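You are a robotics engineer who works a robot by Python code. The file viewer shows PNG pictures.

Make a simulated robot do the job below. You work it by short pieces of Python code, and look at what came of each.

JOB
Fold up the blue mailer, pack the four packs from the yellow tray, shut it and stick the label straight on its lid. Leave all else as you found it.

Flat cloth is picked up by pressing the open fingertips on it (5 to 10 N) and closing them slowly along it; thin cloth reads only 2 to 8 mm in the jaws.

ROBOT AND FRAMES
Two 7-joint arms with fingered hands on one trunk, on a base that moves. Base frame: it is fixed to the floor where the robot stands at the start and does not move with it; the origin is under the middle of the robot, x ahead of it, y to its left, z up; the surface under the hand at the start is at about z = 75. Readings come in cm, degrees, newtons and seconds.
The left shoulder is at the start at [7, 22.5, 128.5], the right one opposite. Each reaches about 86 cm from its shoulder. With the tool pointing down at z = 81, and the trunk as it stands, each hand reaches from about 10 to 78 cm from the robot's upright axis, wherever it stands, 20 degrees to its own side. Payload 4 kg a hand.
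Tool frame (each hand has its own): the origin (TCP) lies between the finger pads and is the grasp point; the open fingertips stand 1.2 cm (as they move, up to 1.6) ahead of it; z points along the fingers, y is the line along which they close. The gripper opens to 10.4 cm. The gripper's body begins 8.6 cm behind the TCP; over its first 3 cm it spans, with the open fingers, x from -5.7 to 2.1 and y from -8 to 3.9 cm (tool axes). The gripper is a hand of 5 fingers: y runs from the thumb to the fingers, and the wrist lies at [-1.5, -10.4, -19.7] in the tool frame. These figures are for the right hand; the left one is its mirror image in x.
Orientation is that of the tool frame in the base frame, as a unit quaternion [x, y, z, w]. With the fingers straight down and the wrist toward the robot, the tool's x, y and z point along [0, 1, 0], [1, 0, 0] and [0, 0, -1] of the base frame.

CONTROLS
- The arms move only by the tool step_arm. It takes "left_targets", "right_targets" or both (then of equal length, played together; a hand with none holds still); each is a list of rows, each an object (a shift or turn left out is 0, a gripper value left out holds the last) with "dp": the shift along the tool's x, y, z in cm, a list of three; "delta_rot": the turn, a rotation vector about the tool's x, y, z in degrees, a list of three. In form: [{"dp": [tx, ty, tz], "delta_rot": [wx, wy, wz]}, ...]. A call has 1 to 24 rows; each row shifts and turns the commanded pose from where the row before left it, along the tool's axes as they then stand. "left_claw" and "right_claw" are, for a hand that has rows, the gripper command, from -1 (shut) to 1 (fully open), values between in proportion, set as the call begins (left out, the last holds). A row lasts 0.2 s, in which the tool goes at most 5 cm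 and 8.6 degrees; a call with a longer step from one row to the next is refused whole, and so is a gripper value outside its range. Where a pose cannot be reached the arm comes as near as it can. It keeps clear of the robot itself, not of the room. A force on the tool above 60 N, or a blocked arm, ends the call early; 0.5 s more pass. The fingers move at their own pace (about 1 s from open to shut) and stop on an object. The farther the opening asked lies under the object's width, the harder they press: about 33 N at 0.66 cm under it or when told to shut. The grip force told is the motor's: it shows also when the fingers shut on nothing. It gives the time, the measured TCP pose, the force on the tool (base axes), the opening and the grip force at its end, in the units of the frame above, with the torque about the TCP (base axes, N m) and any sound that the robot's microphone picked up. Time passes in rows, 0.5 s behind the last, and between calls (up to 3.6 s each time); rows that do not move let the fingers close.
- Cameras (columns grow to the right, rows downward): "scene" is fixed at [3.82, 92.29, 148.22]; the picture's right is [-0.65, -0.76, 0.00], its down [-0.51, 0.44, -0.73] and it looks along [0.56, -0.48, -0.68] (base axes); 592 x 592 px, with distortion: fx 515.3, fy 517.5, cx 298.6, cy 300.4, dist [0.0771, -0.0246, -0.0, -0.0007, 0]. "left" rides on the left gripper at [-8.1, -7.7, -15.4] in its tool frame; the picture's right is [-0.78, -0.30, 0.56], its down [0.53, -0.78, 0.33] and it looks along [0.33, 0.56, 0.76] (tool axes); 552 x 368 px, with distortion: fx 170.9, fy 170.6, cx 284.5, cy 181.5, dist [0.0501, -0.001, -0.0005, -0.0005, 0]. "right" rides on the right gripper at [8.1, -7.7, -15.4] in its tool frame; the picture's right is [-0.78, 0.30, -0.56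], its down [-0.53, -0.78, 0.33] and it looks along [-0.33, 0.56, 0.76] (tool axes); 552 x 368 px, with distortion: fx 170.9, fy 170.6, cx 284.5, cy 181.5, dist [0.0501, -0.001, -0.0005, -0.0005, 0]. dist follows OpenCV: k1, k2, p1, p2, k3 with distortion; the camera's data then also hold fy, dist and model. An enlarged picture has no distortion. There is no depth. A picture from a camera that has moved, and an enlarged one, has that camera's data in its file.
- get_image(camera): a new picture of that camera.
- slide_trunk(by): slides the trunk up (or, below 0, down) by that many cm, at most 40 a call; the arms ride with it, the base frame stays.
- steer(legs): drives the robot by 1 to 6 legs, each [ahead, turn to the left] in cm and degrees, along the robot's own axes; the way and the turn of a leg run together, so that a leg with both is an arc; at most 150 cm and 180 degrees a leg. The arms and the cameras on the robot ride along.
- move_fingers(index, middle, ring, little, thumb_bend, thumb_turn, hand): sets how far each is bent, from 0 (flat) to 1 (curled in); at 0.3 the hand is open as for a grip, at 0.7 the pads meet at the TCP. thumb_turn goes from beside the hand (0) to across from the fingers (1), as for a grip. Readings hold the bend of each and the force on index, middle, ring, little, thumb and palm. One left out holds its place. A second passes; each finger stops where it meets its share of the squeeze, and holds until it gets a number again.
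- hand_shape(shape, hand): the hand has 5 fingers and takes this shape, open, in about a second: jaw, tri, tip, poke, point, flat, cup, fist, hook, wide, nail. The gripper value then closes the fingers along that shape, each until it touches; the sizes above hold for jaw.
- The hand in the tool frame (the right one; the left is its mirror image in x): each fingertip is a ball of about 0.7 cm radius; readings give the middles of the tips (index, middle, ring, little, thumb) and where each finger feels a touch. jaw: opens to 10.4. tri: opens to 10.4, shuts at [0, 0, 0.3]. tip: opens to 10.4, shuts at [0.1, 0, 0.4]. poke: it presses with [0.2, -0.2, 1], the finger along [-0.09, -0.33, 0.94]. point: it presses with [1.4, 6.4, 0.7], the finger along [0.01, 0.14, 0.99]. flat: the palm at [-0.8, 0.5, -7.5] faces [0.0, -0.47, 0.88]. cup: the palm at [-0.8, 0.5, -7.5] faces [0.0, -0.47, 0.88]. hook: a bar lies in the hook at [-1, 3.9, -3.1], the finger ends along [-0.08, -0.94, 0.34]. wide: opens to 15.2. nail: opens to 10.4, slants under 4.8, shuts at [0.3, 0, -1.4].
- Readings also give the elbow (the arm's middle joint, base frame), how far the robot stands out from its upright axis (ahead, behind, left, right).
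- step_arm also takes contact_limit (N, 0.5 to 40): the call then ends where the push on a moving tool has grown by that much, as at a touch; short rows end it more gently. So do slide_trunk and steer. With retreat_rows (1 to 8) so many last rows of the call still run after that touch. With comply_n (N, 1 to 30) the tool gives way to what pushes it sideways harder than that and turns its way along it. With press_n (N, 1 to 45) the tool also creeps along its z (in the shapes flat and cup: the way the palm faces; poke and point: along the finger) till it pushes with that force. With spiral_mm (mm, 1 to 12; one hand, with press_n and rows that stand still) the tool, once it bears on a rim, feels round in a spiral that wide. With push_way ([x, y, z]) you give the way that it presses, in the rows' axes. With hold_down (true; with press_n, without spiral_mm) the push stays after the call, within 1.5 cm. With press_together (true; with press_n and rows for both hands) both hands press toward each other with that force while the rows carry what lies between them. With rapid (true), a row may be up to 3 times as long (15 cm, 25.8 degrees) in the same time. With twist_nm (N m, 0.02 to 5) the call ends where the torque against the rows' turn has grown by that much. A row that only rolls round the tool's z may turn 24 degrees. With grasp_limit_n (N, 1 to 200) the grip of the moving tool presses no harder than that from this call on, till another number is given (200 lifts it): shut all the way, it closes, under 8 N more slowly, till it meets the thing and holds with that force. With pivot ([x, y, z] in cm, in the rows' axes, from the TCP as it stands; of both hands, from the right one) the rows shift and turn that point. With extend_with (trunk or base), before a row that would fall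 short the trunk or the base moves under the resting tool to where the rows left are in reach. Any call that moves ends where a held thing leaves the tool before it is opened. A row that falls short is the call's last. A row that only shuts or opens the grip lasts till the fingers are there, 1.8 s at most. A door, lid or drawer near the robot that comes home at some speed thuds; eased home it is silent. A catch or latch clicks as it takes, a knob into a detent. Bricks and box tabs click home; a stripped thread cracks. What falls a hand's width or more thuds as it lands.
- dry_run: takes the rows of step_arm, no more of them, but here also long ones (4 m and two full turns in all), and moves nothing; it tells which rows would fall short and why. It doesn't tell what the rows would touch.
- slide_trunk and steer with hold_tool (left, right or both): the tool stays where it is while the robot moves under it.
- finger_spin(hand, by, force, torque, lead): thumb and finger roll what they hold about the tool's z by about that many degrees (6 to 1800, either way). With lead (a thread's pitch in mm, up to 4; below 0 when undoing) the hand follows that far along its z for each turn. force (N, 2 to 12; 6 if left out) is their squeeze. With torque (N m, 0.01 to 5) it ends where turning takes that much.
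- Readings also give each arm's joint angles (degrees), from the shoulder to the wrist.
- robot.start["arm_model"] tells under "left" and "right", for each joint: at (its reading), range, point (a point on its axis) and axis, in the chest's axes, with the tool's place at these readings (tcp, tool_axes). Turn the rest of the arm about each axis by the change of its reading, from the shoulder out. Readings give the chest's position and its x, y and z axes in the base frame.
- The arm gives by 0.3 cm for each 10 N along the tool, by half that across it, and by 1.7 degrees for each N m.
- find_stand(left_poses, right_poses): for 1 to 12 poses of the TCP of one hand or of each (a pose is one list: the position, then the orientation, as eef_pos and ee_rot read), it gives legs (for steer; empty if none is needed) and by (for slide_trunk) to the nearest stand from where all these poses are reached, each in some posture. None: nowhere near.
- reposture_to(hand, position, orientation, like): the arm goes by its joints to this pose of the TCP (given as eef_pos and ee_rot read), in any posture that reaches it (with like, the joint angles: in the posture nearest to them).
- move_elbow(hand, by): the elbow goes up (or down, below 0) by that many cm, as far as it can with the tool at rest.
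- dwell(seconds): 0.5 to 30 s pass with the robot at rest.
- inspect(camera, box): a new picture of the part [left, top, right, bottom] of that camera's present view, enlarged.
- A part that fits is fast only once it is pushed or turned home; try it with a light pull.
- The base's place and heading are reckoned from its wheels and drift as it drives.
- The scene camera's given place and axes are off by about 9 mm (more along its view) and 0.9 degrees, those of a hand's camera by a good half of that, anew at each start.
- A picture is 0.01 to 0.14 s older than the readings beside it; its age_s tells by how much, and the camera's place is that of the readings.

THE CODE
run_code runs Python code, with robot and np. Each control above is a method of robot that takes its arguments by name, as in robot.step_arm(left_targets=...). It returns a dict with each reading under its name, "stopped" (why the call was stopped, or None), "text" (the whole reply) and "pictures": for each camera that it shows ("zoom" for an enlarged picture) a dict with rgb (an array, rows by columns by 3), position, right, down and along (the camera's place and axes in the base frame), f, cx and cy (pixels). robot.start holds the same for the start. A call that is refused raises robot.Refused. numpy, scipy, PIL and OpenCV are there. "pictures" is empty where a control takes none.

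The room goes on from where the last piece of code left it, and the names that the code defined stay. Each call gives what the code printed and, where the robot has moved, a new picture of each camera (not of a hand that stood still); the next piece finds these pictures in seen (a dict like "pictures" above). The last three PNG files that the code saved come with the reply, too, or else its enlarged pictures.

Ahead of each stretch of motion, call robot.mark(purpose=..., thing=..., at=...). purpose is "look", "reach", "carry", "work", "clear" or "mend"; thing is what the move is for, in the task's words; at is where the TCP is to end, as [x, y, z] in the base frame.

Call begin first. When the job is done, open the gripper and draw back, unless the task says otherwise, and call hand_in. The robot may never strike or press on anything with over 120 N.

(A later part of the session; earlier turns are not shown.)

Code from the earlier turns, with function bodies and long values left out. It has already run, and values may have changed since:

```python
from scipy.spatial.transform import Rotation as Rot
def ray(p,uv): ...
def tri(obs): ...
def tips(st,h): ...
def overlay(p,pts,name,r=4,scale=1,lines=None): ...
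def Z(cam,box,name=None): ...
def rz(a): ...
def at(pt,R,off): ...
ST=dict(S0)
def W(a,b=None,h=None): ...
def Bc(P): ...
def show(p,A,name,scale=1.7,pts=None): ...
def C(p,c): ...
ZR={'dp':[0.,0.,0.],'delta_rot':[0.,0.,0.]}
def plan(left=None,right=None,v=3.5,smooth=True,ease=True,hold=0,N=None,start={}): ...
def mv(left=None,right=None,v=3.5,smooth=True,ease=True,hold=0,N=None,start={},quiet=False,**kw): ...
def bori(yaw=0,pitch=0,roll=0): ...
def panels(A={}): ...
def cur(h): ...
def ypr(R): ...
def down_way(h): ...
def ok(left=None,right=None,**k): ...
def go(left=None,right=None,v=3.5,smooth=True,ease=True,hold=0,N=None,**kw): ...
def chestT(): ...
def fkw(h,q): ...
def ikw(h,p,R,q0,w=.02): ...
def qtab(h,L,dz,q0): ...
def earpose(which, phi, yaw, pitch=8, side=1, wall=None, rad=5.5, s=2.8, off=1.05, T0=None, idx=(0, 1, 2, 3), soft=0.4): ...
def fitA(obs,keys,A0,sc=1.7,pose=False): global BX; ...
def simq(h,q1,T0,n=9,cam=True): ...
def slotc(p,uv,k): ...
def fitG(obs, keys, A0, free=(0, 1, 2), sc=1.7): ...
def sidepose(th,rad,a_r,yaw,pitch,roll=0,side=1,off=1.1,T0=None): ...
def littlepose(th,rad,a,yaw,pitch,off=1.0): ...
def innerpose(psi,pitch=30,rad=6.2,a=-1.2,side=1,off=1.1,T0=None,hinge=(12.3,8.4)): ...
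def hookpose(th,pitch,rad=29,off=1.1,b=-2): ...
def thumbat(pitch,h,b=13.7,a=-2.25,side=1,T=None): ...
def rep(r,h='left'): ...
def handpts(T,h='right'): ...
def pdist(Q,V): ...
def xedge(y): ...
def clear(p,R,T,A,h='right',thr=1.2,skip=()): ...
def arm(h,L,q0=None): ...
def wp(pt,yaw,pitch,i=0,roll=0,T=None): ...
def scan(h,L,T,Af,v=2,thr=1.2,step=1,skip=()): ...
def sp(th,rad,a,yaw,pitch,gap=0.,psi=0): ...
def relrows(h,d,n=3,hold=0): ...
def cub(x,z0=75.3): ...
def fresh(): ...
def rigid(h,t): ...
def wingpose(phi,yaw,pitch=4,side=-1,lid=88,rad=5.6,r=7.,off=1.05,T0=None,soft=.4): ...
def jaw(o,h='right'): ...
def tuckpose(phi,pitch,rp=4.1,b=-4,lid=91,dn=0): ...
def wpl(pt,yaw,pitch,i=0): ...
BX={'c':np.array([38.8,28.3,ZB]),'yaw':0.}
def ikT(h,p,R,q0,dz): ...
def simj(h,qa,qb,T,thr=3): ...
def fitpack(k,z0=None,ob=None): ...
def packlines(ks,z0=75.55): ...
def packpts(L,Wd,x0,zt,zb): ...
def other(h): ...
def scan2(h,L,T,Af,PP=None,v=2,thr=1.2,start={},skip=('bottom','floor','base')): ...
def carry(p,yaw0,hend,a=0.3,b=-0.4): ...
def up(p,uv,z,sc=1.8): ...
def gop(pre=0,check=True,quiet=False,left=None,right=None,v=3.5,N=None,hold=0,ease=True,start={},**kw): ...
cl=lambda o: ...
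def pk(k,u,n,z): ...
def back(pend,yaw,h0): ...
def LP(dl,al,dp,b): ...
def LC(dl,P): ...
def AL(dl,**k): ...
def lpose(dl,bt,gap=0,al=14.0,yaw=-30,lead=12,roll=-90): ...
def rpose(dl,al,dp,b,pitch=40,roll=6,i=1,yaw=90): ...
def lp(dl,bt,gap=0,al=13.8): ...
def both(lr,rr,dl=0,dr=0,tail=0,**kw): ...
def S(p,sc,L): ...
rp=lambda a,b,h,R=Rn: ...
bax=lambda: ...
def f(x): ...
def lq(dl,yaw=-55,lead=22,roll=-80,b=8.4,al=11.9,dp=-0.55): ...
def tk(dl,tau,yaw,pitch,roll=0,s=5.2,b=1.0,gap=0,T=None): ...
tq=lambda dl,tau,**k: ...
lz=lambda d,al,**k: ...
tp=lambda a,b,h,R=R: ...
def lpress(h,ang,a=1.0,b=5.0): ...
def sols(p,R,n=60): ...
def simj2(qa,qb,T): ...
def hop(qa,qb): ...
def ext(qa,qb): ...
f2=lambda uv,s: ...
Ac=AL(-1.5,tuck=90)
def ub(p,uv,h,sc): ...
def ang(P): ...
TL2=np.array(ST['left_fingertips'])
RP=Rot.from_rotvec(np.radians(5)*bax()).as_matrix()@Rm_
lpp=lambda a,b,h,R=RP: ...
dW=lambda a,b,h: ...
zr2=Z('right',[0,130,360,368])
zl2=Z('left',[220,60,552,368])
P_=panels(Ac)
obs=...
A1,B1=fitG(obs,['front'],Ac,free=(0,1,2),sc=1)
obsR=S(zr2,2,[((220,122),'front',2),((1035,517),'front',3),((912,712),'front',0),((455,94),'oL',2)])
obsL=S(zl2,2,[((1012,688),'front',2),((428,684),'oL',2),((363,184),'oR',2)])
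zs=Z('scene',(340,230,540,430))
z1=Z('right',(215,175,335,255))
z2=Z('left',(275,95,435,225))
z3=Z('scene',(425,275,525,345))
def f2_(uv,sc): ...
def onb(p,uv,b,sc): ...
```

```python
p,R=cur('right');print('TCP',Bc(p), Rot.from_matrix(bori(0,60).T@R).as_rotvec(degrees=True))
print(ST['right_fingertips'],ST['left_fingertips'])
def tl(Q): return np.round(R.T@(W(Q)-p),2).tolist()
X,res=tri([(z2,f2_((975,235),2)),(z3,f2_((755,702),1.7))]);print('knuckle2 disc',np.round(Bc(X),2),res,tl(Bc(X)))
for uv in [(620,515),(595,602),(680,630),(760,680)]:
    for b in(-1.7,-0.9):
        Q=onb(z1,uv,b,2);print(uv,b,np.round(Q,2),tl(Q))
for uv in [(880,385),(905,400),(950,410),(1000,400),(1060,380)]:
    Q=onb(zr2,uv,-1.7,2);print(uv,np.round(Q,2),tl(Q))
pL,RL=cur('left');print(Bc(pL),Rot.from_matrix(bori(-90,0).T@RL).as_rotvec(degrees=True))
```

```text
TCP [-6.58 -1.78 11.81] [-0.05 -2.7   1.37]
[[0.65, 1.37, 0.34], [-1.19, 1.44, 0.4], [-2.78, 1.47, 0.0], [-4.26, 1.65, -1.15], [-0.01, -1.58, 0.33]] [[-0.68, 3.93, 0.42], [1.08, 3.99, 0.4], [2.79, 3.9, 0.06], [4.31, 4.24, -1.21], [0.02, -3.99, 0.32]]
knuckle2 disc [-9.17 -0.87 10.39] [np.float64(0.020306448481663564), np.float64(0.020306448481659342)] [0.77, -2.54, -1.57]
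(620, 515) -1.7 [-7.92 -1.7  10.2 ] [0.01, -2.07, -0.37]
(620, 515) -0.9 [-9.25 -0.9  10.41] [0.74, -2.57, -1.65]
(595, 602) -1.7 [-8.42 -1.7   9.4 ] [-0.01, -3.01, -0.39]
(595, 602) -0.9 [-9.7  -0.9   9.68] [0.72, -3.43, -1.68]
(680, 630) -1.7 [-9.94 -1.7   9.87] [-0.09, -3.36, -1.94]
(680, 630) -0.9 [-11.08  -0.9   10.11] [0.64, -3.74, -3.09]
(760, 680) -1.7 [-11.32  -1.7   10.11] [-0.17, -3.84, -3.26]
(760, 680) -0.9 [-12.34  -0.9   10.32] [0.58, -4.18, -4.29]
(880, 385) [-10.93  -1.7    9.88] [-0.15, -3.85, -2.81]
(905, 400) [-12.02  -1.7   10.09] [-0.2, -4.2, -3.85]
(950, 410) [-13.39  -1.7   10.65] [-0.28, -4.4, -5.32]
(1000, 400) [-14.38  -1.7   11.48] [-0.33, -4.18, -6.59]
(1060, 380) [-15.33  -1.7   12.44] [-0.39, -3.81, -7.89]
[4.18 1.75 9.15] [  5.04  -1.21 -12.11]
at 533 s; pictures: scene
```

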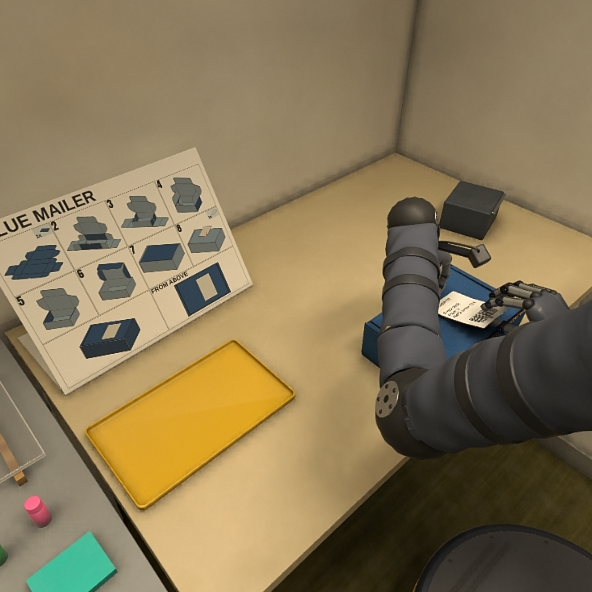

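```python
print('hinge edge',ub(z2,(7,232),8.3,2),ub(z2,(60,670),8.3,2))
pR,RR=cur('right')
YR=-2.2
tL=lpp(5.3,-2.3,12.6)
robot.mark(purpose='mend',thing='label',at=W(-4.2,-1.6,15.6).round(1).tolist())
lr=plan(left=[tL],N=4)[0]['left_targets']
r=both(lr,[ZR]*5,right_claw=-1,grasp_limit_n=7)
print(ST['right_gripper_width'],ST['right_touch'])
r=go(right=[(W(-5.7,-1.7,13.75),bori(YR-.4,65)),(W(-4.2,-1.6,15.6),bori(YR,71))],N=8,contact_limit=3)
rep(r,'right')
z1=Z('right',(175,165,335,272));overlay(z1,None,'a_r.png',scale=2)
z2=Z('left',(245,65,455,235));overlay(z2,None,'a_l.png',scale=2)
z3=Z('scene',(415,255,535,345));overlay(z3,None,'a_s.png',scale=1.7)
```

```text
hinge edge [[  7.87 -12.22   8.3 ]] [[ 8.01 -0.03  8.3 ]]
  * right_touch [[0.67, -0.08, 0.21], [-1.03, -0.34, 0.31], None, None, [0.03, -0.19, 0.19]]
l p [43.63, 28.89, 88.64] F [-0.2, 0.2, 0.4] M [0.0, 0.01, 0.03] w 6.6 ff [0.0, 0.1, 0.0, 0.0, 0.1, 0.0] el [22.48, 59.58, 102.68]
r p [31.96, 25.1, 87.06] F [0.1, 0.0, 0.6] M [-0.02, -0.01, -0.01] w 0.27 ff [1.8, 0.9, 0.1, 0.0, 2.2, 0.0] el [-15.17, 10.61, 101.19]
0.27 [[0.67, -0.08, 0.21], [-1.03, -0.34, 0.31], None, None, [0.03, -0.19, 0.19]]
  * right_touch [[0.67, -0.08, 0.12], [-1.07, -0.3, 0.28], None, None, [-0.02, -0.25, 0.42]]
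l p [43.63, 28.91, 88.62] F [0.1, -0.4, 0.7] M [-0.02, -0.02, 0.02] w 6.6 ff [0.0, 0.0, 0.1, 0.1, 0.1, 0.1] el [22.48, 59.58, 102.68]
r p [34.54, 25.3, 90.99] F [0.3, -0.1, -0.5] M [-0.01, -0.04, -0.03] w 0.17 ff [2.7, 2.1, 0.0, 0.0, 4.1, 0.0] el [-12.64, 9.4, 99.69]
['clock: 537.0']
bend [0.71, 0.71, 0.72, 0.72, 0.68, 1.0] tips [[-3.61, -0.98, 16.03], [-3.62, -2.65, 15.76], [-4.19, -4.29, 15.56], [-5.31, -5.78, 16.16], [-4.18, -1.46, 14.89]]
at 537 s; pictures: scene, right, left, a_r.png, a_l.png, a_s.png
```

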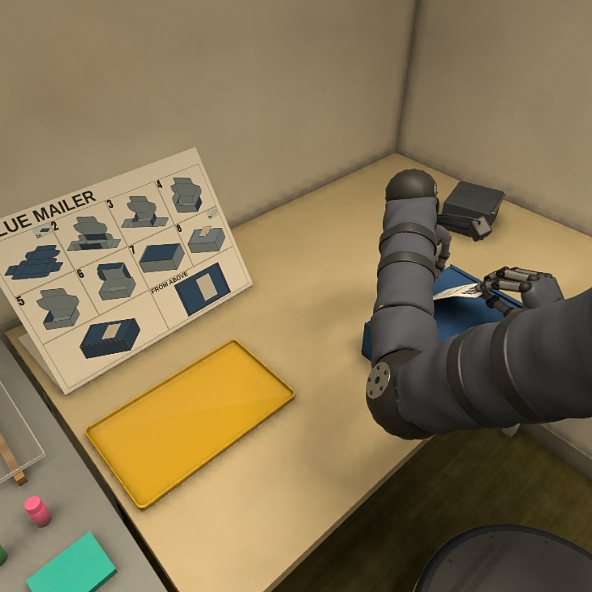

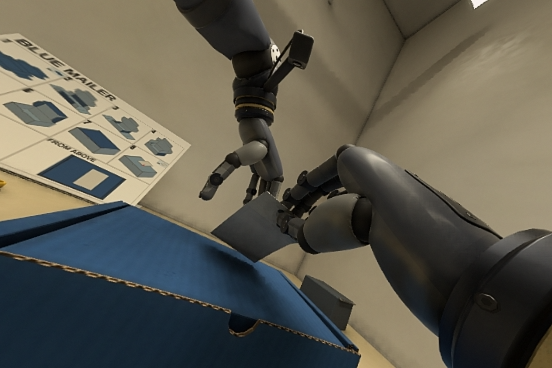

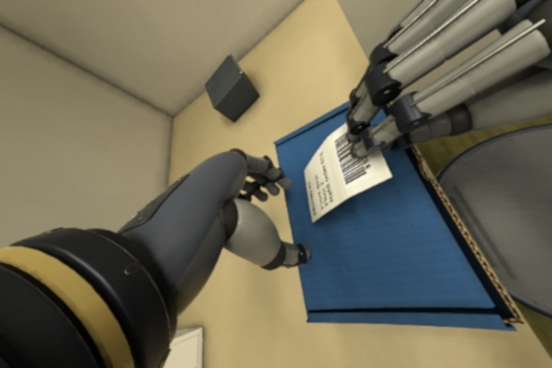

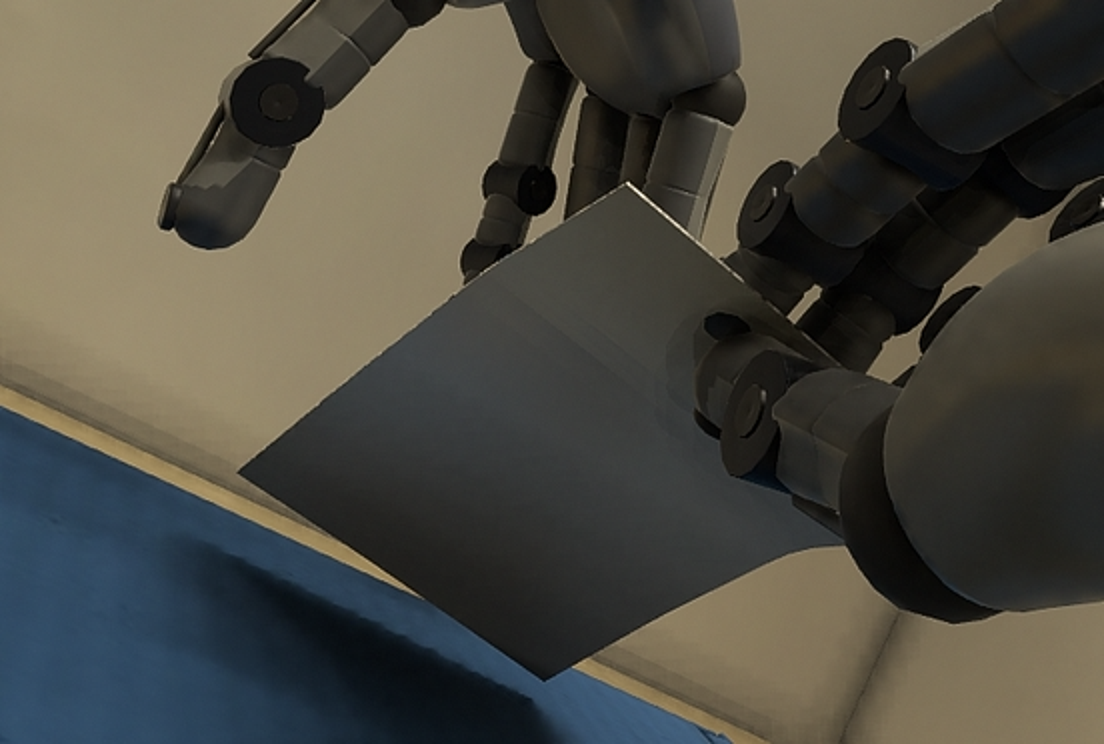

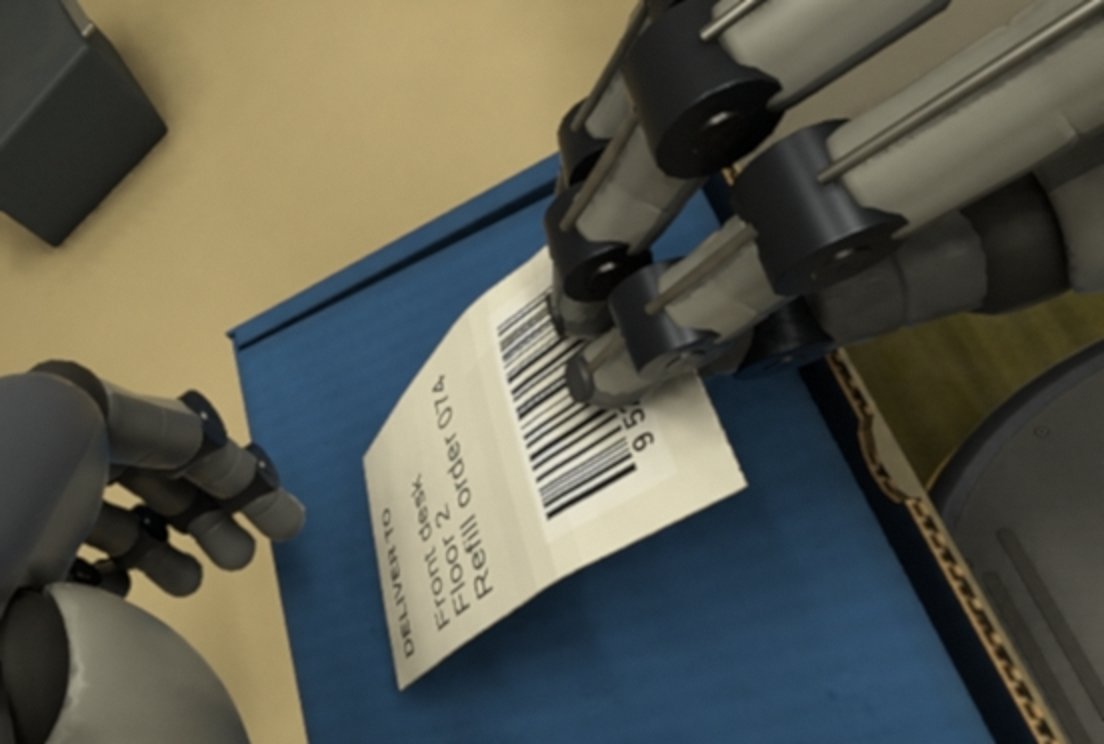

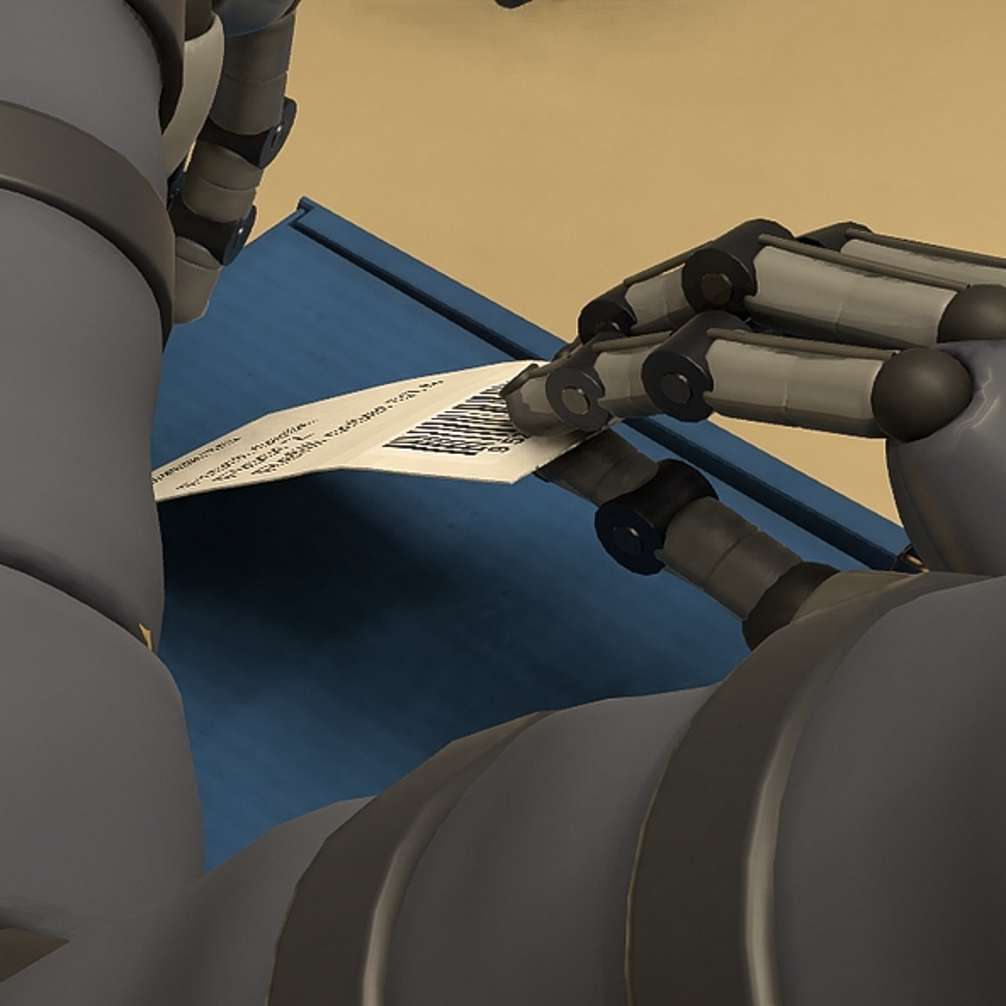

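```python
pts={}
for nm,o in [('nearL',[(z1,f2_((628,183),2)),(z2,f2_((746,485),2)),(z3,f2_((514,483),1.7))]),('farL',[(z1,f2_((237,471),2)),(z2,f2_((401,690),2))]),('farR',[(z1,f2_((545,681),2)),(z2,f2_((363,459),2))]),('bendL',[(z1,f2_((487,268),2)),(z2,f2_((556,582),2)),(z3,f2_((350,467),1.7))]),('bendR',[(z1,f2_((797,550),2)),(z2,f2_((467,306),2))])]:
    X,res=tri(o);pts[nm]=Bc(X);print(nm,np.round(Bc(X),2),np.round(res,2))
print('hinge',ub(z2,(236,348),8.3,2),ub(z2,(308,740),8.3,2),'corner',ub(z2,(228,333),8.3,2),ub(z3,(301,198),8.3,1.7))
pl=C(seen['left'],'left');pr=C(seen['right'],'right')
show(pl,Ac,'a_l.png',2);show(pr,Ac,'a_r.png',2)
```

```text
nearL [-4.82  1.89 16.39] [0.04 0.05 0.05]
farL [4.07 2.53 9.62] [0.06 0.06]
farR [ 3.89 -5.01  8.53] [0.01 0.01]
bendL [-1.5   2.04 14.71] [0.  0.1 0.1]
bendR [-1.34 -5.53 13.18] [0.09 0.09]
hinge [[  7.81 -11.56   8.3 ]] [[7.86 2.97 8.3 ]] corner [[  8.03 -12.38   8.3 ]] [[  8.36 -12.32   8.3 ]]
at 537 s; pictures: a_l.png, a_r.png
```

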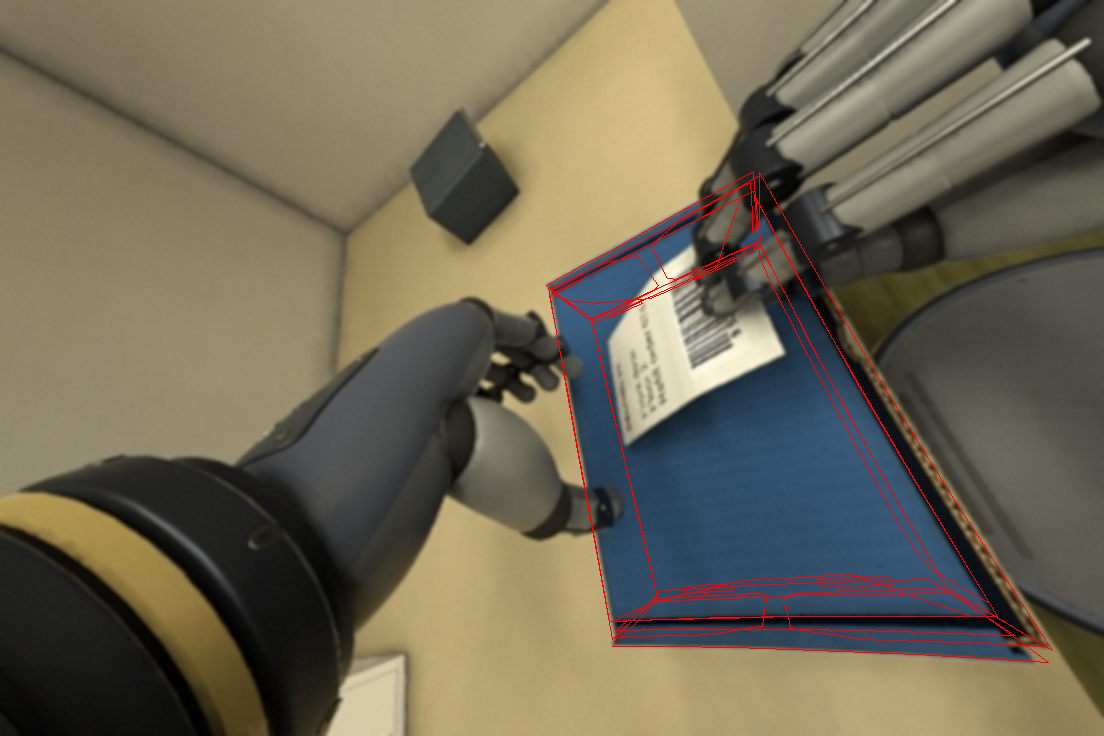

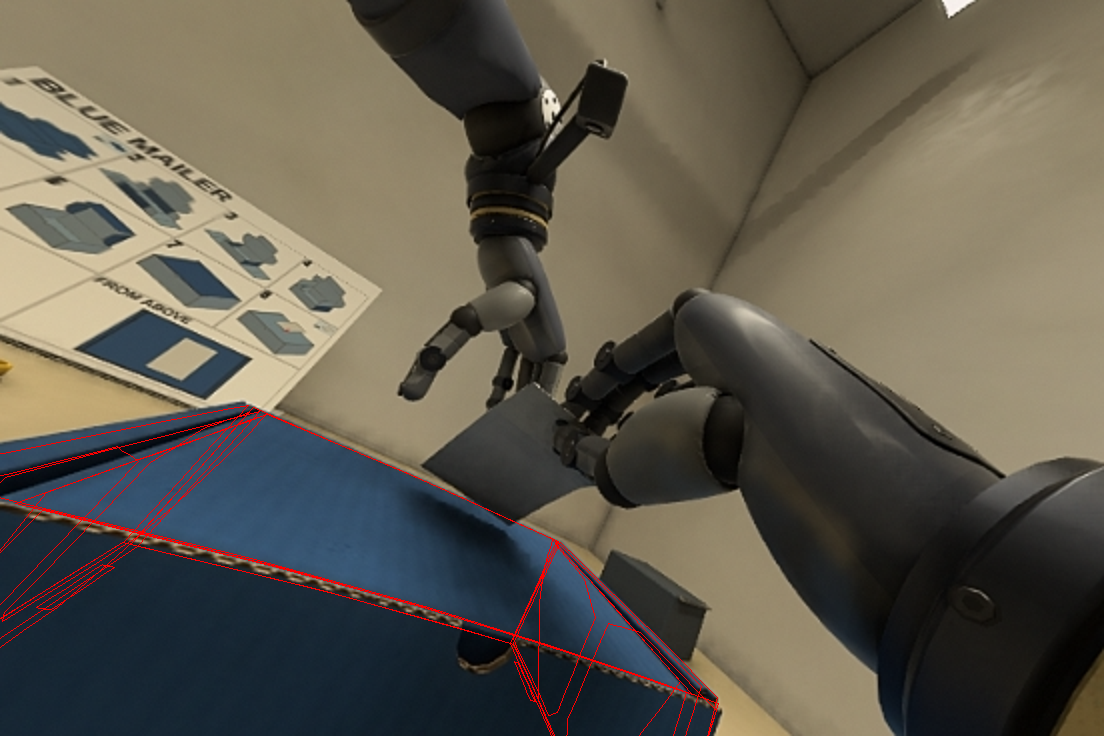

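```python
ea,eb,eh=dW(1,0,0),dW(0,1,0),np.array([0,0,1.])
rv=lambda ax,d:Rot.from_rotvec(np.radians(d)*np.array(ax)).as_matrix()
pR,RR=cur('right')
R71=rv(eh,1.3)@rv(ea,-8.3)@RR
RL_=lambda pitch:rv(eb,71-pitch)@R71
PO=np.array([0,-.22,.35])
pin=lambda a,h,pitch,b=-1.55:(at(W(a,b,h),RL_(pitch),PO),RL_(pitch))
print('pinch now',Bc(pR+RR@PO))
t=pin(-2.45,15.05,71)
robot.mark(purpose='carry',thing='label',at=t[0].round(1).tolist())
r=go(right=[t],N=5)
z1=Z('right',(175,165,335,272));overlay(z1,None,'a_r.png',scale=2)
z2=Z('left',(245,85,425,245));overlay(z2,None,'a_l.png',scale=2)
z3=Z('scene',(415,255,535,345));overlay(z3,None,'a_s.png',scale=1.7)
```

```text
pinch now [-3.93 -1.55 15.29]
  * right_touch [[0.7, -0.14, 0.25], [-0.96, -0.17, 0.25], None, None, [0.06, -0.27, 0.26]]
l p [43.63, 28.9, 88.62] F [0.0, 0.7, -0.8] M [0.02, -0.02, -0.01] w 6.6 ff [0.0, 0.0, 0.0, 0.1, 0.0, 0.1] el [22.48, 59.58, 102.68]
r p [35.89, 25.53, 90.65] F [0.2, 0.5, -0.8] M [0.02, 0.01, -0.05] w 0.17 ff [2.8, 2.1, 0.0, 0.1, 4.1, 0.0] el [-11.21, 9.23, 99.38]
at 538 s; pictures: scene, right, a_r.png, a_l.png, a_s.png
```

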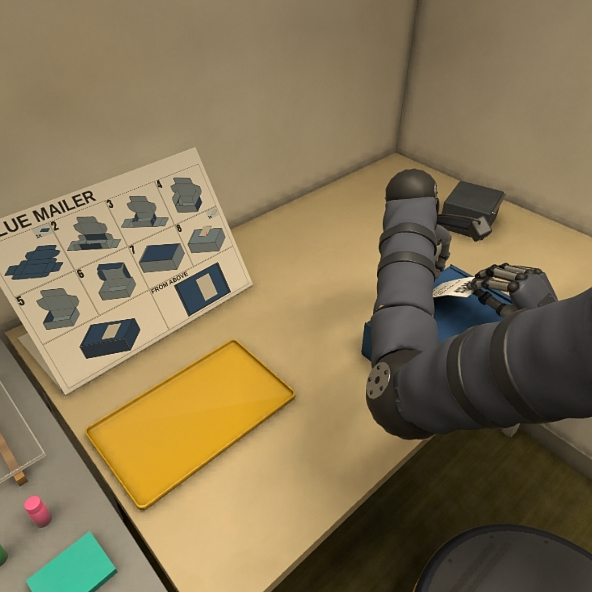

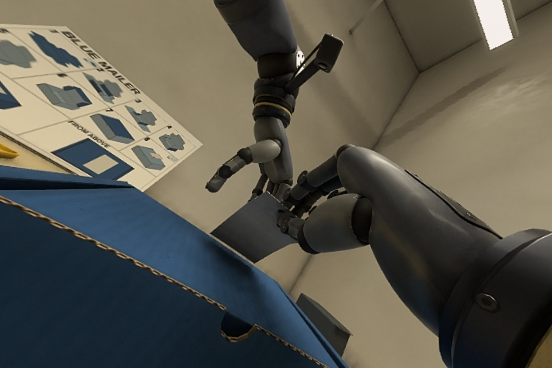

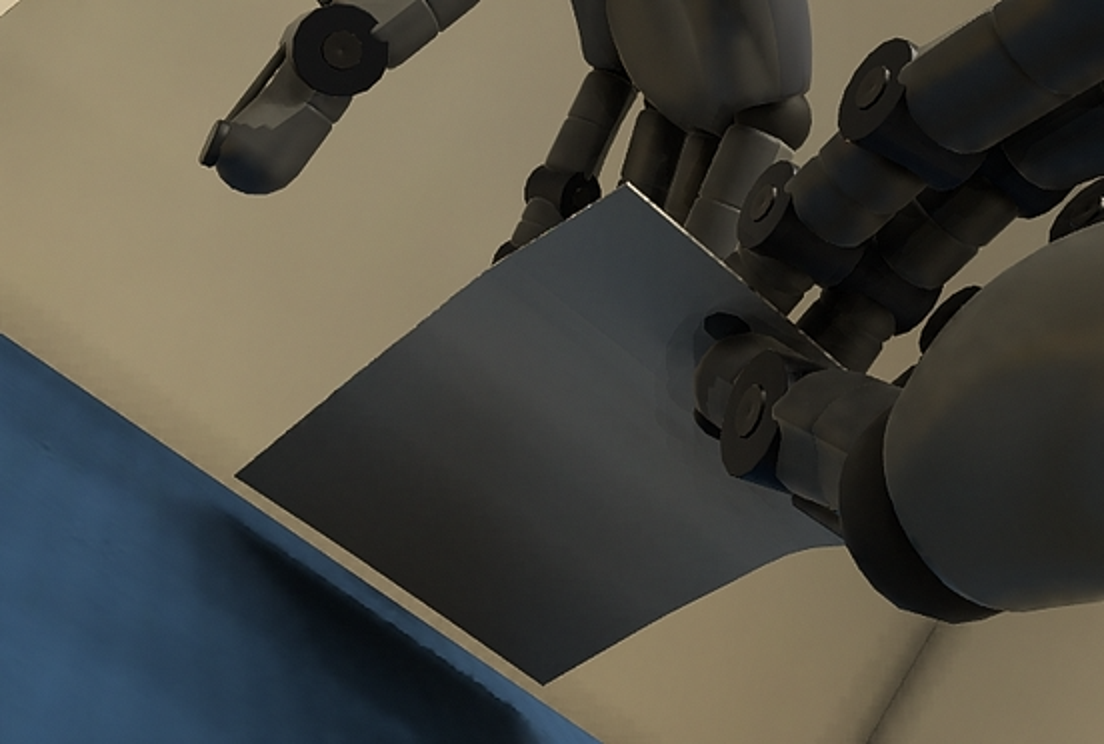

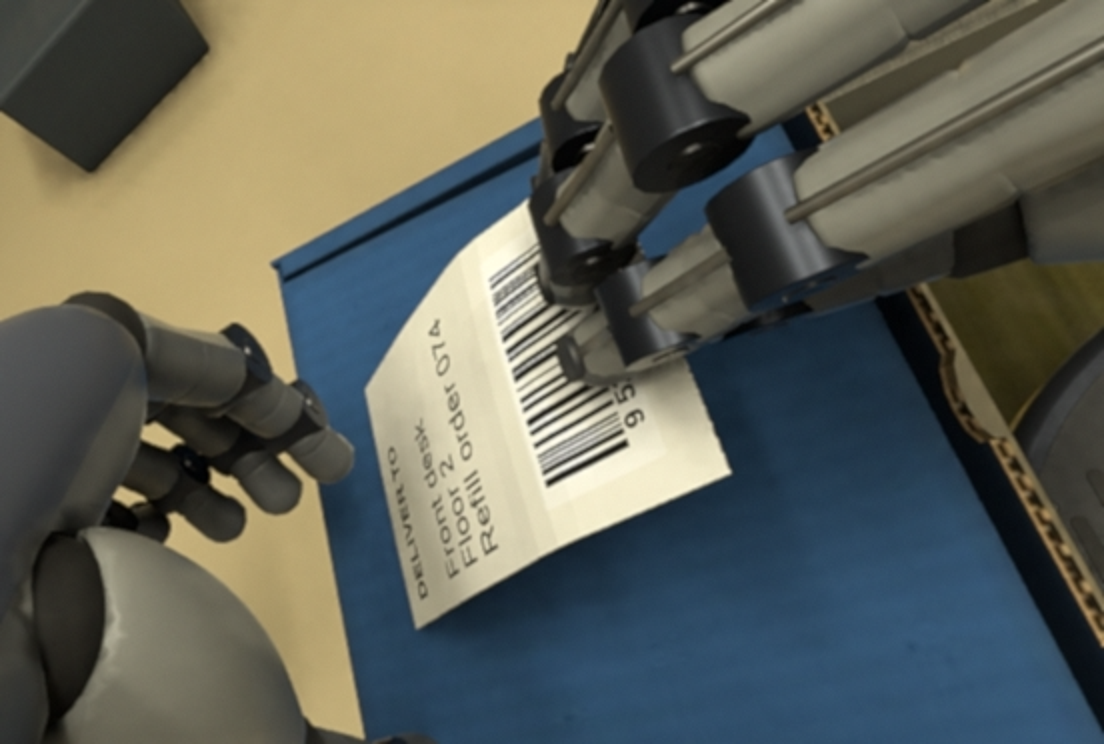

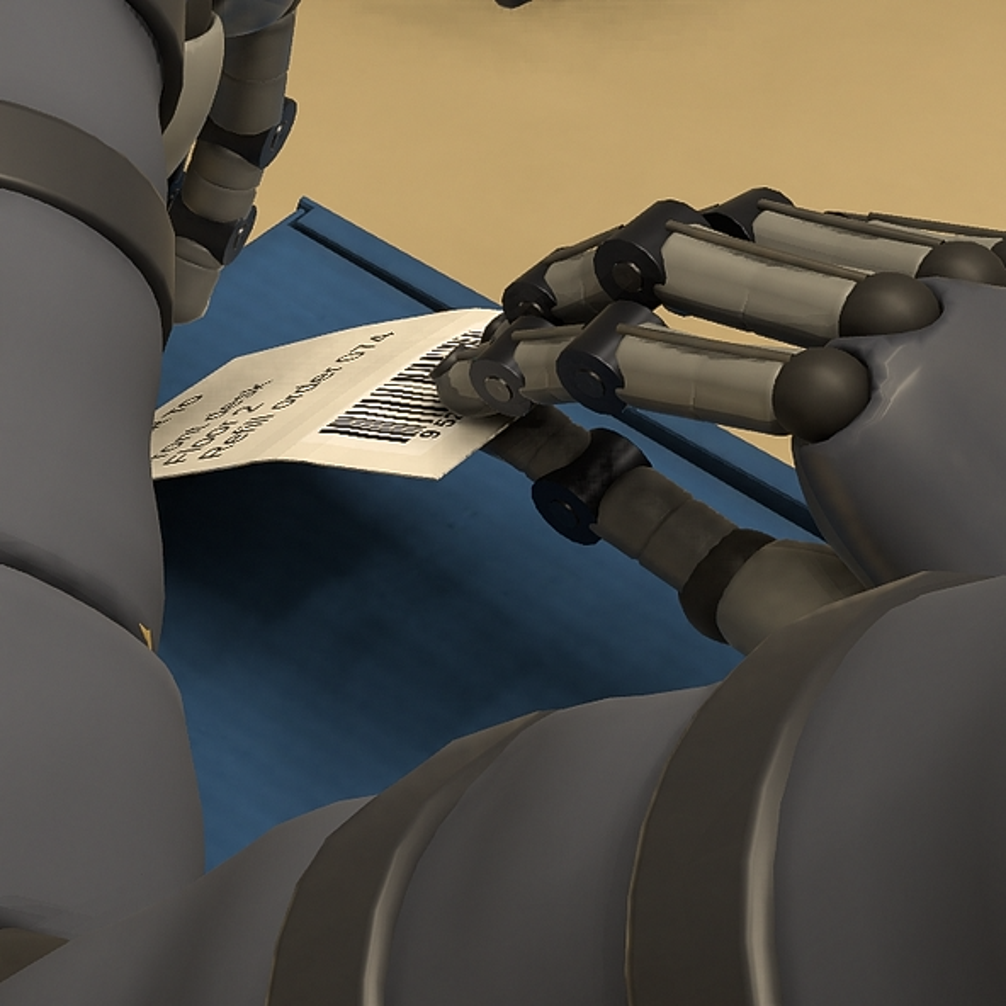

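```python
for nm,o in [('nearL',[(z1,f2_((628,183),2)),(z2,f2_((731,473),2)),(z3,f2_((441,478),1.7))]),('farL',[(z1,f2_((234,475),2)),(z2,f2_((418,629),2))]),('farR',[(z1,f2_((543,685),2)),(z2,f2_((365,387),2))]),('bendL',[(z1,f2_((487,268),2)),(z2,f2_((550,552),2)),(z3,f2_((285,460),1.7))]),('bendR',[(z1,f2_((797,550),2)),(z2,f2_((462,250),2))])]:
    X,res=tri(o);pts[nm]=Bc(X);print(nm,np.round(Bc(X),2),np.round(res,2))
print('hinge',ub(z2,(282,282),8.3,2),ub(z2,(365,740),8.3,2))
path=[pin(-2.45,14.4,71),pin(-3.4,13.3,60),pin(-3.8,11.95,48),pin(-3.85,10.7,40)]
print(ok(right=path+[pin(-3.6,10.6,22)],v=2))
for t in path[2:]+[pin(-3.6,10.6,22)]:
    print(clear(t[0],t[1],jaw(0),Ac,'right',2.0),clear(t[0],t[1],jaw(3.5),Ac,'right',2.0))
rows,_=plan(right=path+[pin(-3.6,10.6,22)],v=2);print(robot.dry_run(**rows)['text'])
print(ST['right_joints'] if 'right_joints' in ST else [k for k in ST if 'joint' in k])
```

```text
nearL [-3.44  1.99 15.62] [0.02 0.02 0.03]
farL [5.4  1.83 8.75] [0.08 0.08]
farR [ 5.36 -5.8   8.79] [0.08 0.08]
bendL [-0.03  1.94 13.92] [0.03 0.13 0.14]
bendR [ 0.12 -5.65 13.52] [0.03 0.03]
hinge [[  7.8  -11.43   8.3 ]] [[7.9  4.24 8.3 ]]
True
{} {'front': ('th', 1.8), 'lid': ('th', 1.5), 'tuck': ('th', 1.9)}
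{'lid': ('th', 1.6)} {'front': ('th', 1.1), 'lid': ('th', 0.5), 'tuck': ('th', 1.1)}
{'lid': ('th', 1.7)} {'lid': ('th', 1.1), 'tuck': ('th', 2.0)}
every row is in reach
right fingertips at the last pose, as now bent (base frame): [[35.4, 26.1, 86.1], [35.5, 24.4, 86.1], [35.4, 22.8, 86.6], [35.2, 21.3, 87.9], [34.4, 25.4, 85.8]]
['left_joint angles', 'right_joint angles', "left joints allow a turn about the tool's z of", "right joints allow a turn about the tool's z of"]
at 538 s; pictures: scene
```

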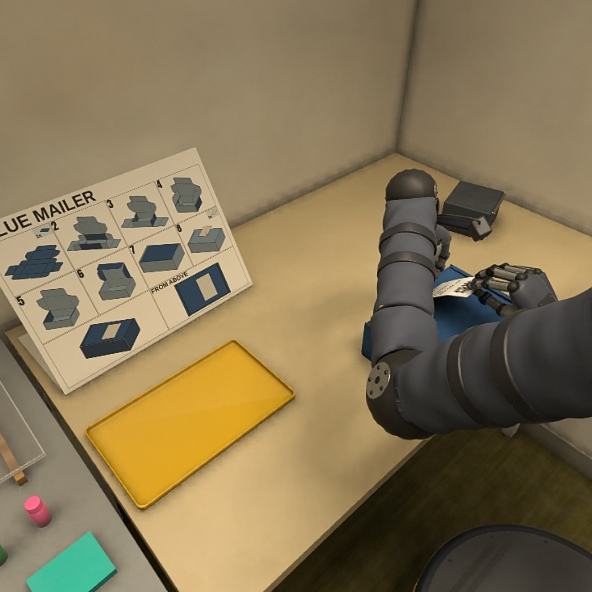

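```python
RP2=rv(eb,-1.5)@RP
lp2=lambda a,b,h:(at(W(a,b,h),RP2,TL2[0]),RP2)
rr=plan(right=path,N=13)[0]['right_targets']
lr=plan(left=[lp2(4.0,-2.2,11.0),lp2(2.6,-2.1,9.5)],N=6)[0]['left_targets']
robot.mark(purpose='carry',thing='label',at=path[-1][0].round(1).tolist())
r=both(lr,rr,dl=7)
rep(r,'right');rep(r,'left')
z1=Z('right',(150,120,330,240));overlay(z1,None,'a_r.png',scale=2)
z2=Z('left',(225,75,425,235));overlay(z2,None,'a_l.png',scale=2)
z3=Z('scene',(415,255,535,345));overlay(z3,None,'a_s.png',scale=1.7)
```

```text
* right_touch [[0.76, -0.04, 0.18], [-1.09, -0.35, 0.31], None, None, [-0.04, -0.18, 0.22]]
l p [40.78, 28.75, 85.58] F [0.2, -0.2, -1.2] M [0.03, 0.0, 0.01] w 6.6 ff [0.1, 0.0, 0.0, 0.1, 0.0, 0.0] el [19.54, 60.71, 100.76]
r p [34.6, 25.29, 86.36] F [0.6, -0.7, -0.6] M [-0.01, 0.0, -0.01] w 0.17 ff [2.7, 2.0, 0.1, 0.1, 4.6, 0.0] el [-9.95, 3.88, 99.58]
['clock: 542.1']
bend [0.71, 0.71, 0.72, 0.72, 0.68, 1.0] tips [[-3.5, -0.94, 11.06], [-3.64, -2.63, 11.17], [-3.91, -4.29, 11.34], [-4.41, -5.7, 12.6], [-4.53, -1.59, 10.43]]
['clock: 542.1']
bend [0.46, 0.45, 0.45, 0.45, 0.43, 1.0] tips [[2.52, -2.39, 9.5], [4.22, -2.01, 9.58], [5.91, -1.65, 9.91], [7.47, -1.78, 11.17], [1.52, 5.46, 10.32]]
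at 542 s; pictures: scene, right, left, a_r.png, a_l.png, a_s.png
```

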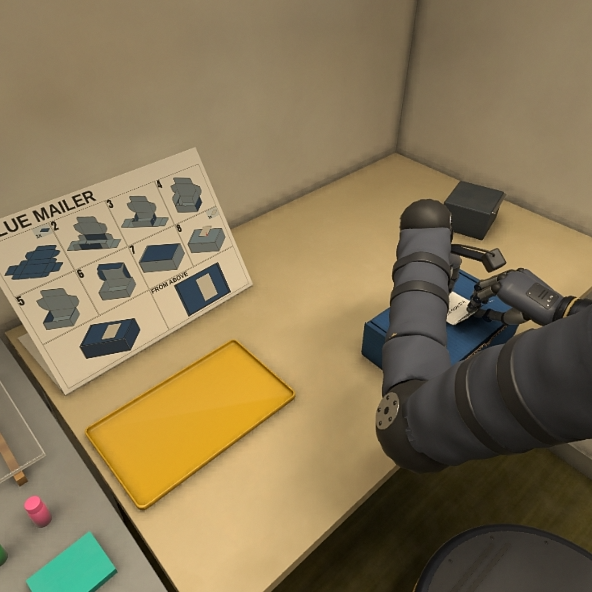

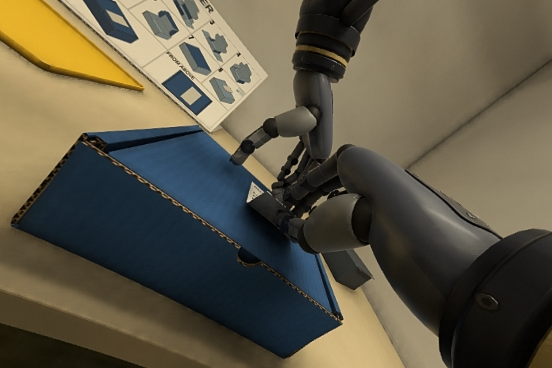

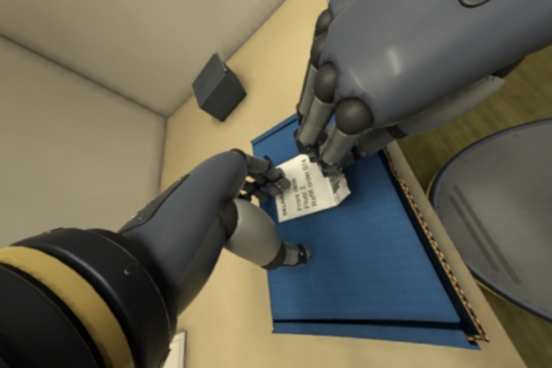

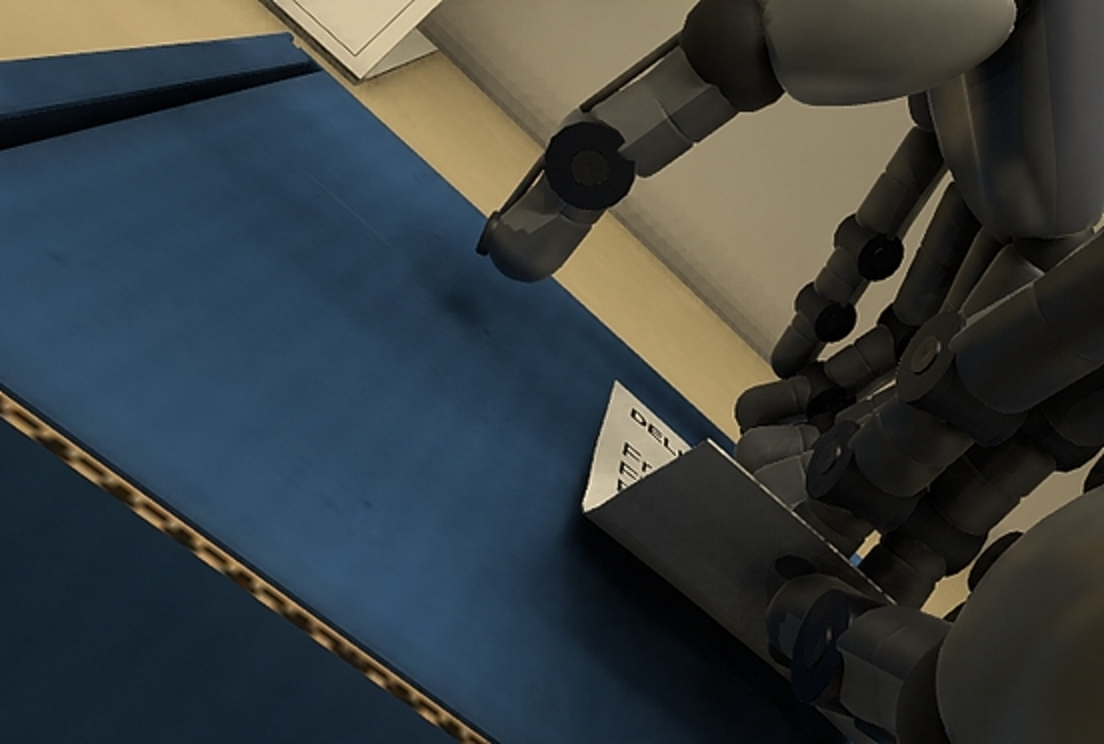

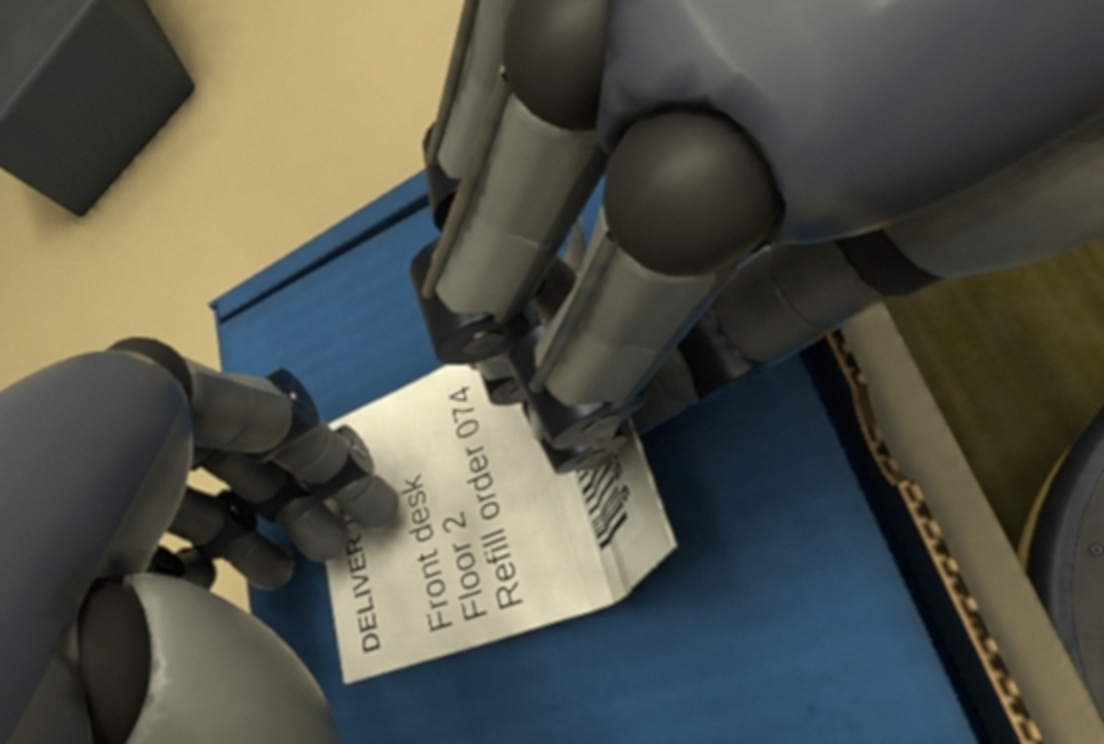

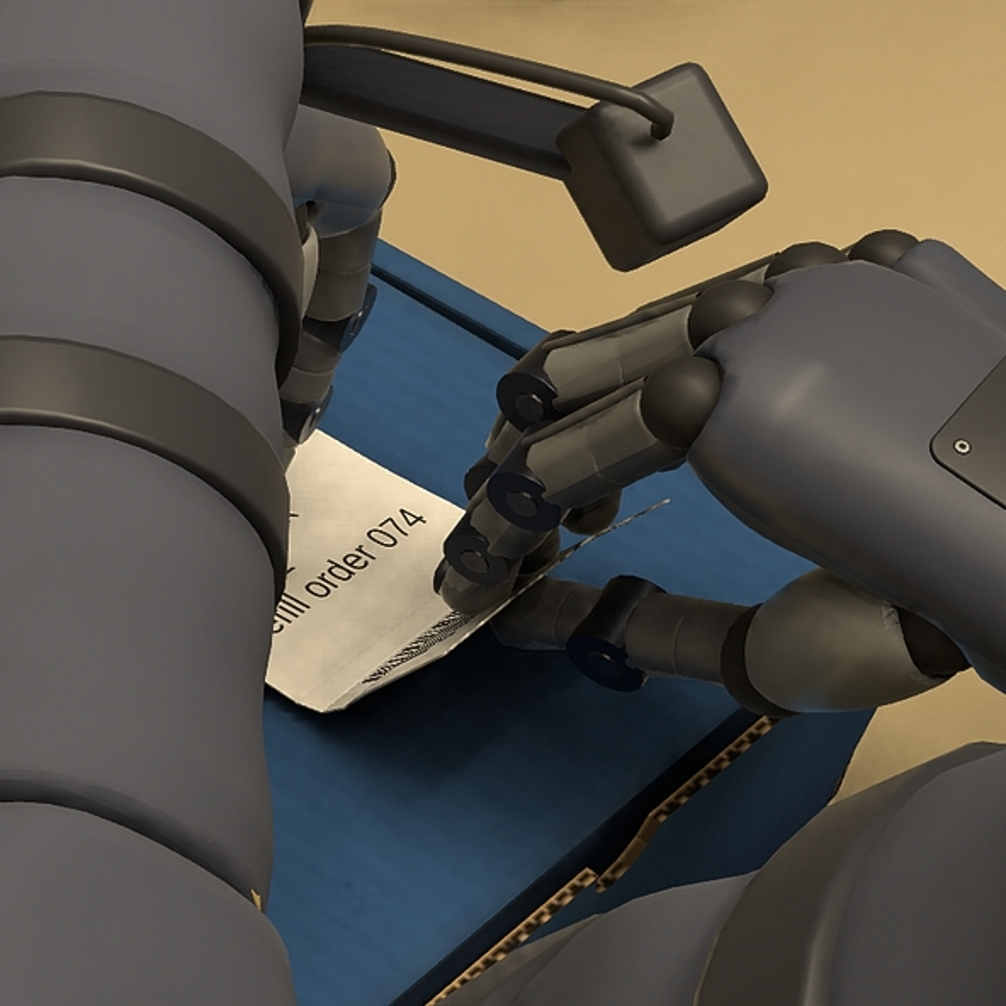

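```python
for nm,o in [('nearL',[(z1,f2_((709,440),2)),(z2,f2_((676,546),2))]),('farL',[(z1,f2_((615,380),2)),(z2,f2_((344,683),2))]),('bendL',[(z1,f2_((584,513),2)),(z2,f2_((615,604),2)),(z3,f2_((322,712),1.7))])]:
    X,res=tri(o);pts[nm]=Bc(X);print(nm,np.round(Bc(X),2),np.round(res,2))
print('L cam: left edge',ub(z2,(344,683),8.15,2),ub(z2,(480,640),8.15,2),'far edge',ub(z2,(327,565),8.15,2),'right edge',ub(z2,(335,421),8.15,2),ub(z2,(445,366),8.3,2))
print('hinge',ub(z2,(218,322),8.3,2),ub(z2,(250,615),8.3,2),'lid right edge',ub(z2,(222,322),8.15,2),ub(z2,(425,210),8.0,2))
print('scene right edge',ub(z3,(316,430),8.15,1.7),ub(z3,(466,512),8.3,1.7),'lid edge',ub(z3,(375,277),8.1,1.7),ub(z3,(520,358),8.0,1.7))
```

```text
nearL [-4.61  1.91 11.64] [0.01 0.01]
farL [4.97 1.76 8.22] [0.04 0.04]
bendL [-2.42  1.87  8.42] [0.03 0.08 0.09]
L cam: left edge [[5.01 1.7  8.15]] [[0.94 1.68 8.15]] far edge [[ 4.95 -1.61  8.15]] right edge [[ 3.86 -5.78  8.15]] [[ 0.04 -5.71  8.3 ]]
hinge [[  7.65 -11.36   8.3 ]] [[ 7.77 -0.97  8.3 ]] lid right edge [[  7.6  -11.41   8.15]] [[ -0.43 -11.18   8.  ]]
scene right edge [[ 3.21 -5.75  8.15]] [[-0.68 -5.72  8.3 ]] lid edge [[  5.56 -11.35   8.1 ]] [[  1.69 -11.44   8.  ]]
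at 542 s; pictures: none, as the robot has not moved
```

```python
t=lp2(2.45,-2.1,8.95)
robot.mark(purpose='work',thing='label',at=t[0].round(1).tolist())
r=mv(left=[t],N=2,hold=4,press_n=9,push_way=down_way('left'),hold_down=True)
rep(r,'left');print(ST['left_touch'],ST['left_mean force'])
z2=Z('left',(225,75,425,235));overlay(z2,None,'a_l.png',scale=2)
```

```text
* left_mean force [-0.67, 1.23, 9.9]
  * left_still pressing with 9
  * left_touch [[-0.98, 4.11, 1.27], [1.14, 3.82, 1.22], None, None, None]
  * right_mean force [0.21, -1.0, -0.1]
  * right_touch [[0.73, -0.08, 0.24], [-0.99, -0.31, 0.33], None, None, [-0.06, -0.26, 0.39]]
l p [40.72, 28.69, 84.75] F [-1.0, 0.5, 9.4] M [-0.3, -0.08, -0.03] w 6.68 ff [3.8, 5.3, 0.1, 0.1, 0.0, 0.0] el [19.46, 60.52, 100.98]
r p [34.49, 25.38, 86.29] F [0.5, -1.5, -0.2] M [-0.02, 0.02, 0.02] w 0.04 ff [2.2, 1.9, 0.1, 0.1, 4.3, 0.0] el [-10.01, 3.7, 99.25]
['clock: 543.6']
bend [0.46, 0.46, 0.45, 0.45, 0.43, 1.0] tips [[2.59, -2.33, 8.73], [4.18, -2.07, 8.79], [5.87, -1.69, 9.13], [7.43, -1.79, 10.39], [1.44, 5.4, 9.44]]
[[-0.98, 4.11, 1.27], [1.14, 3.82, 1.22], None, None, None] [-0.67, 1.23, 9.9]
at 544 s; pictures: scene, left, a_l.png
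```

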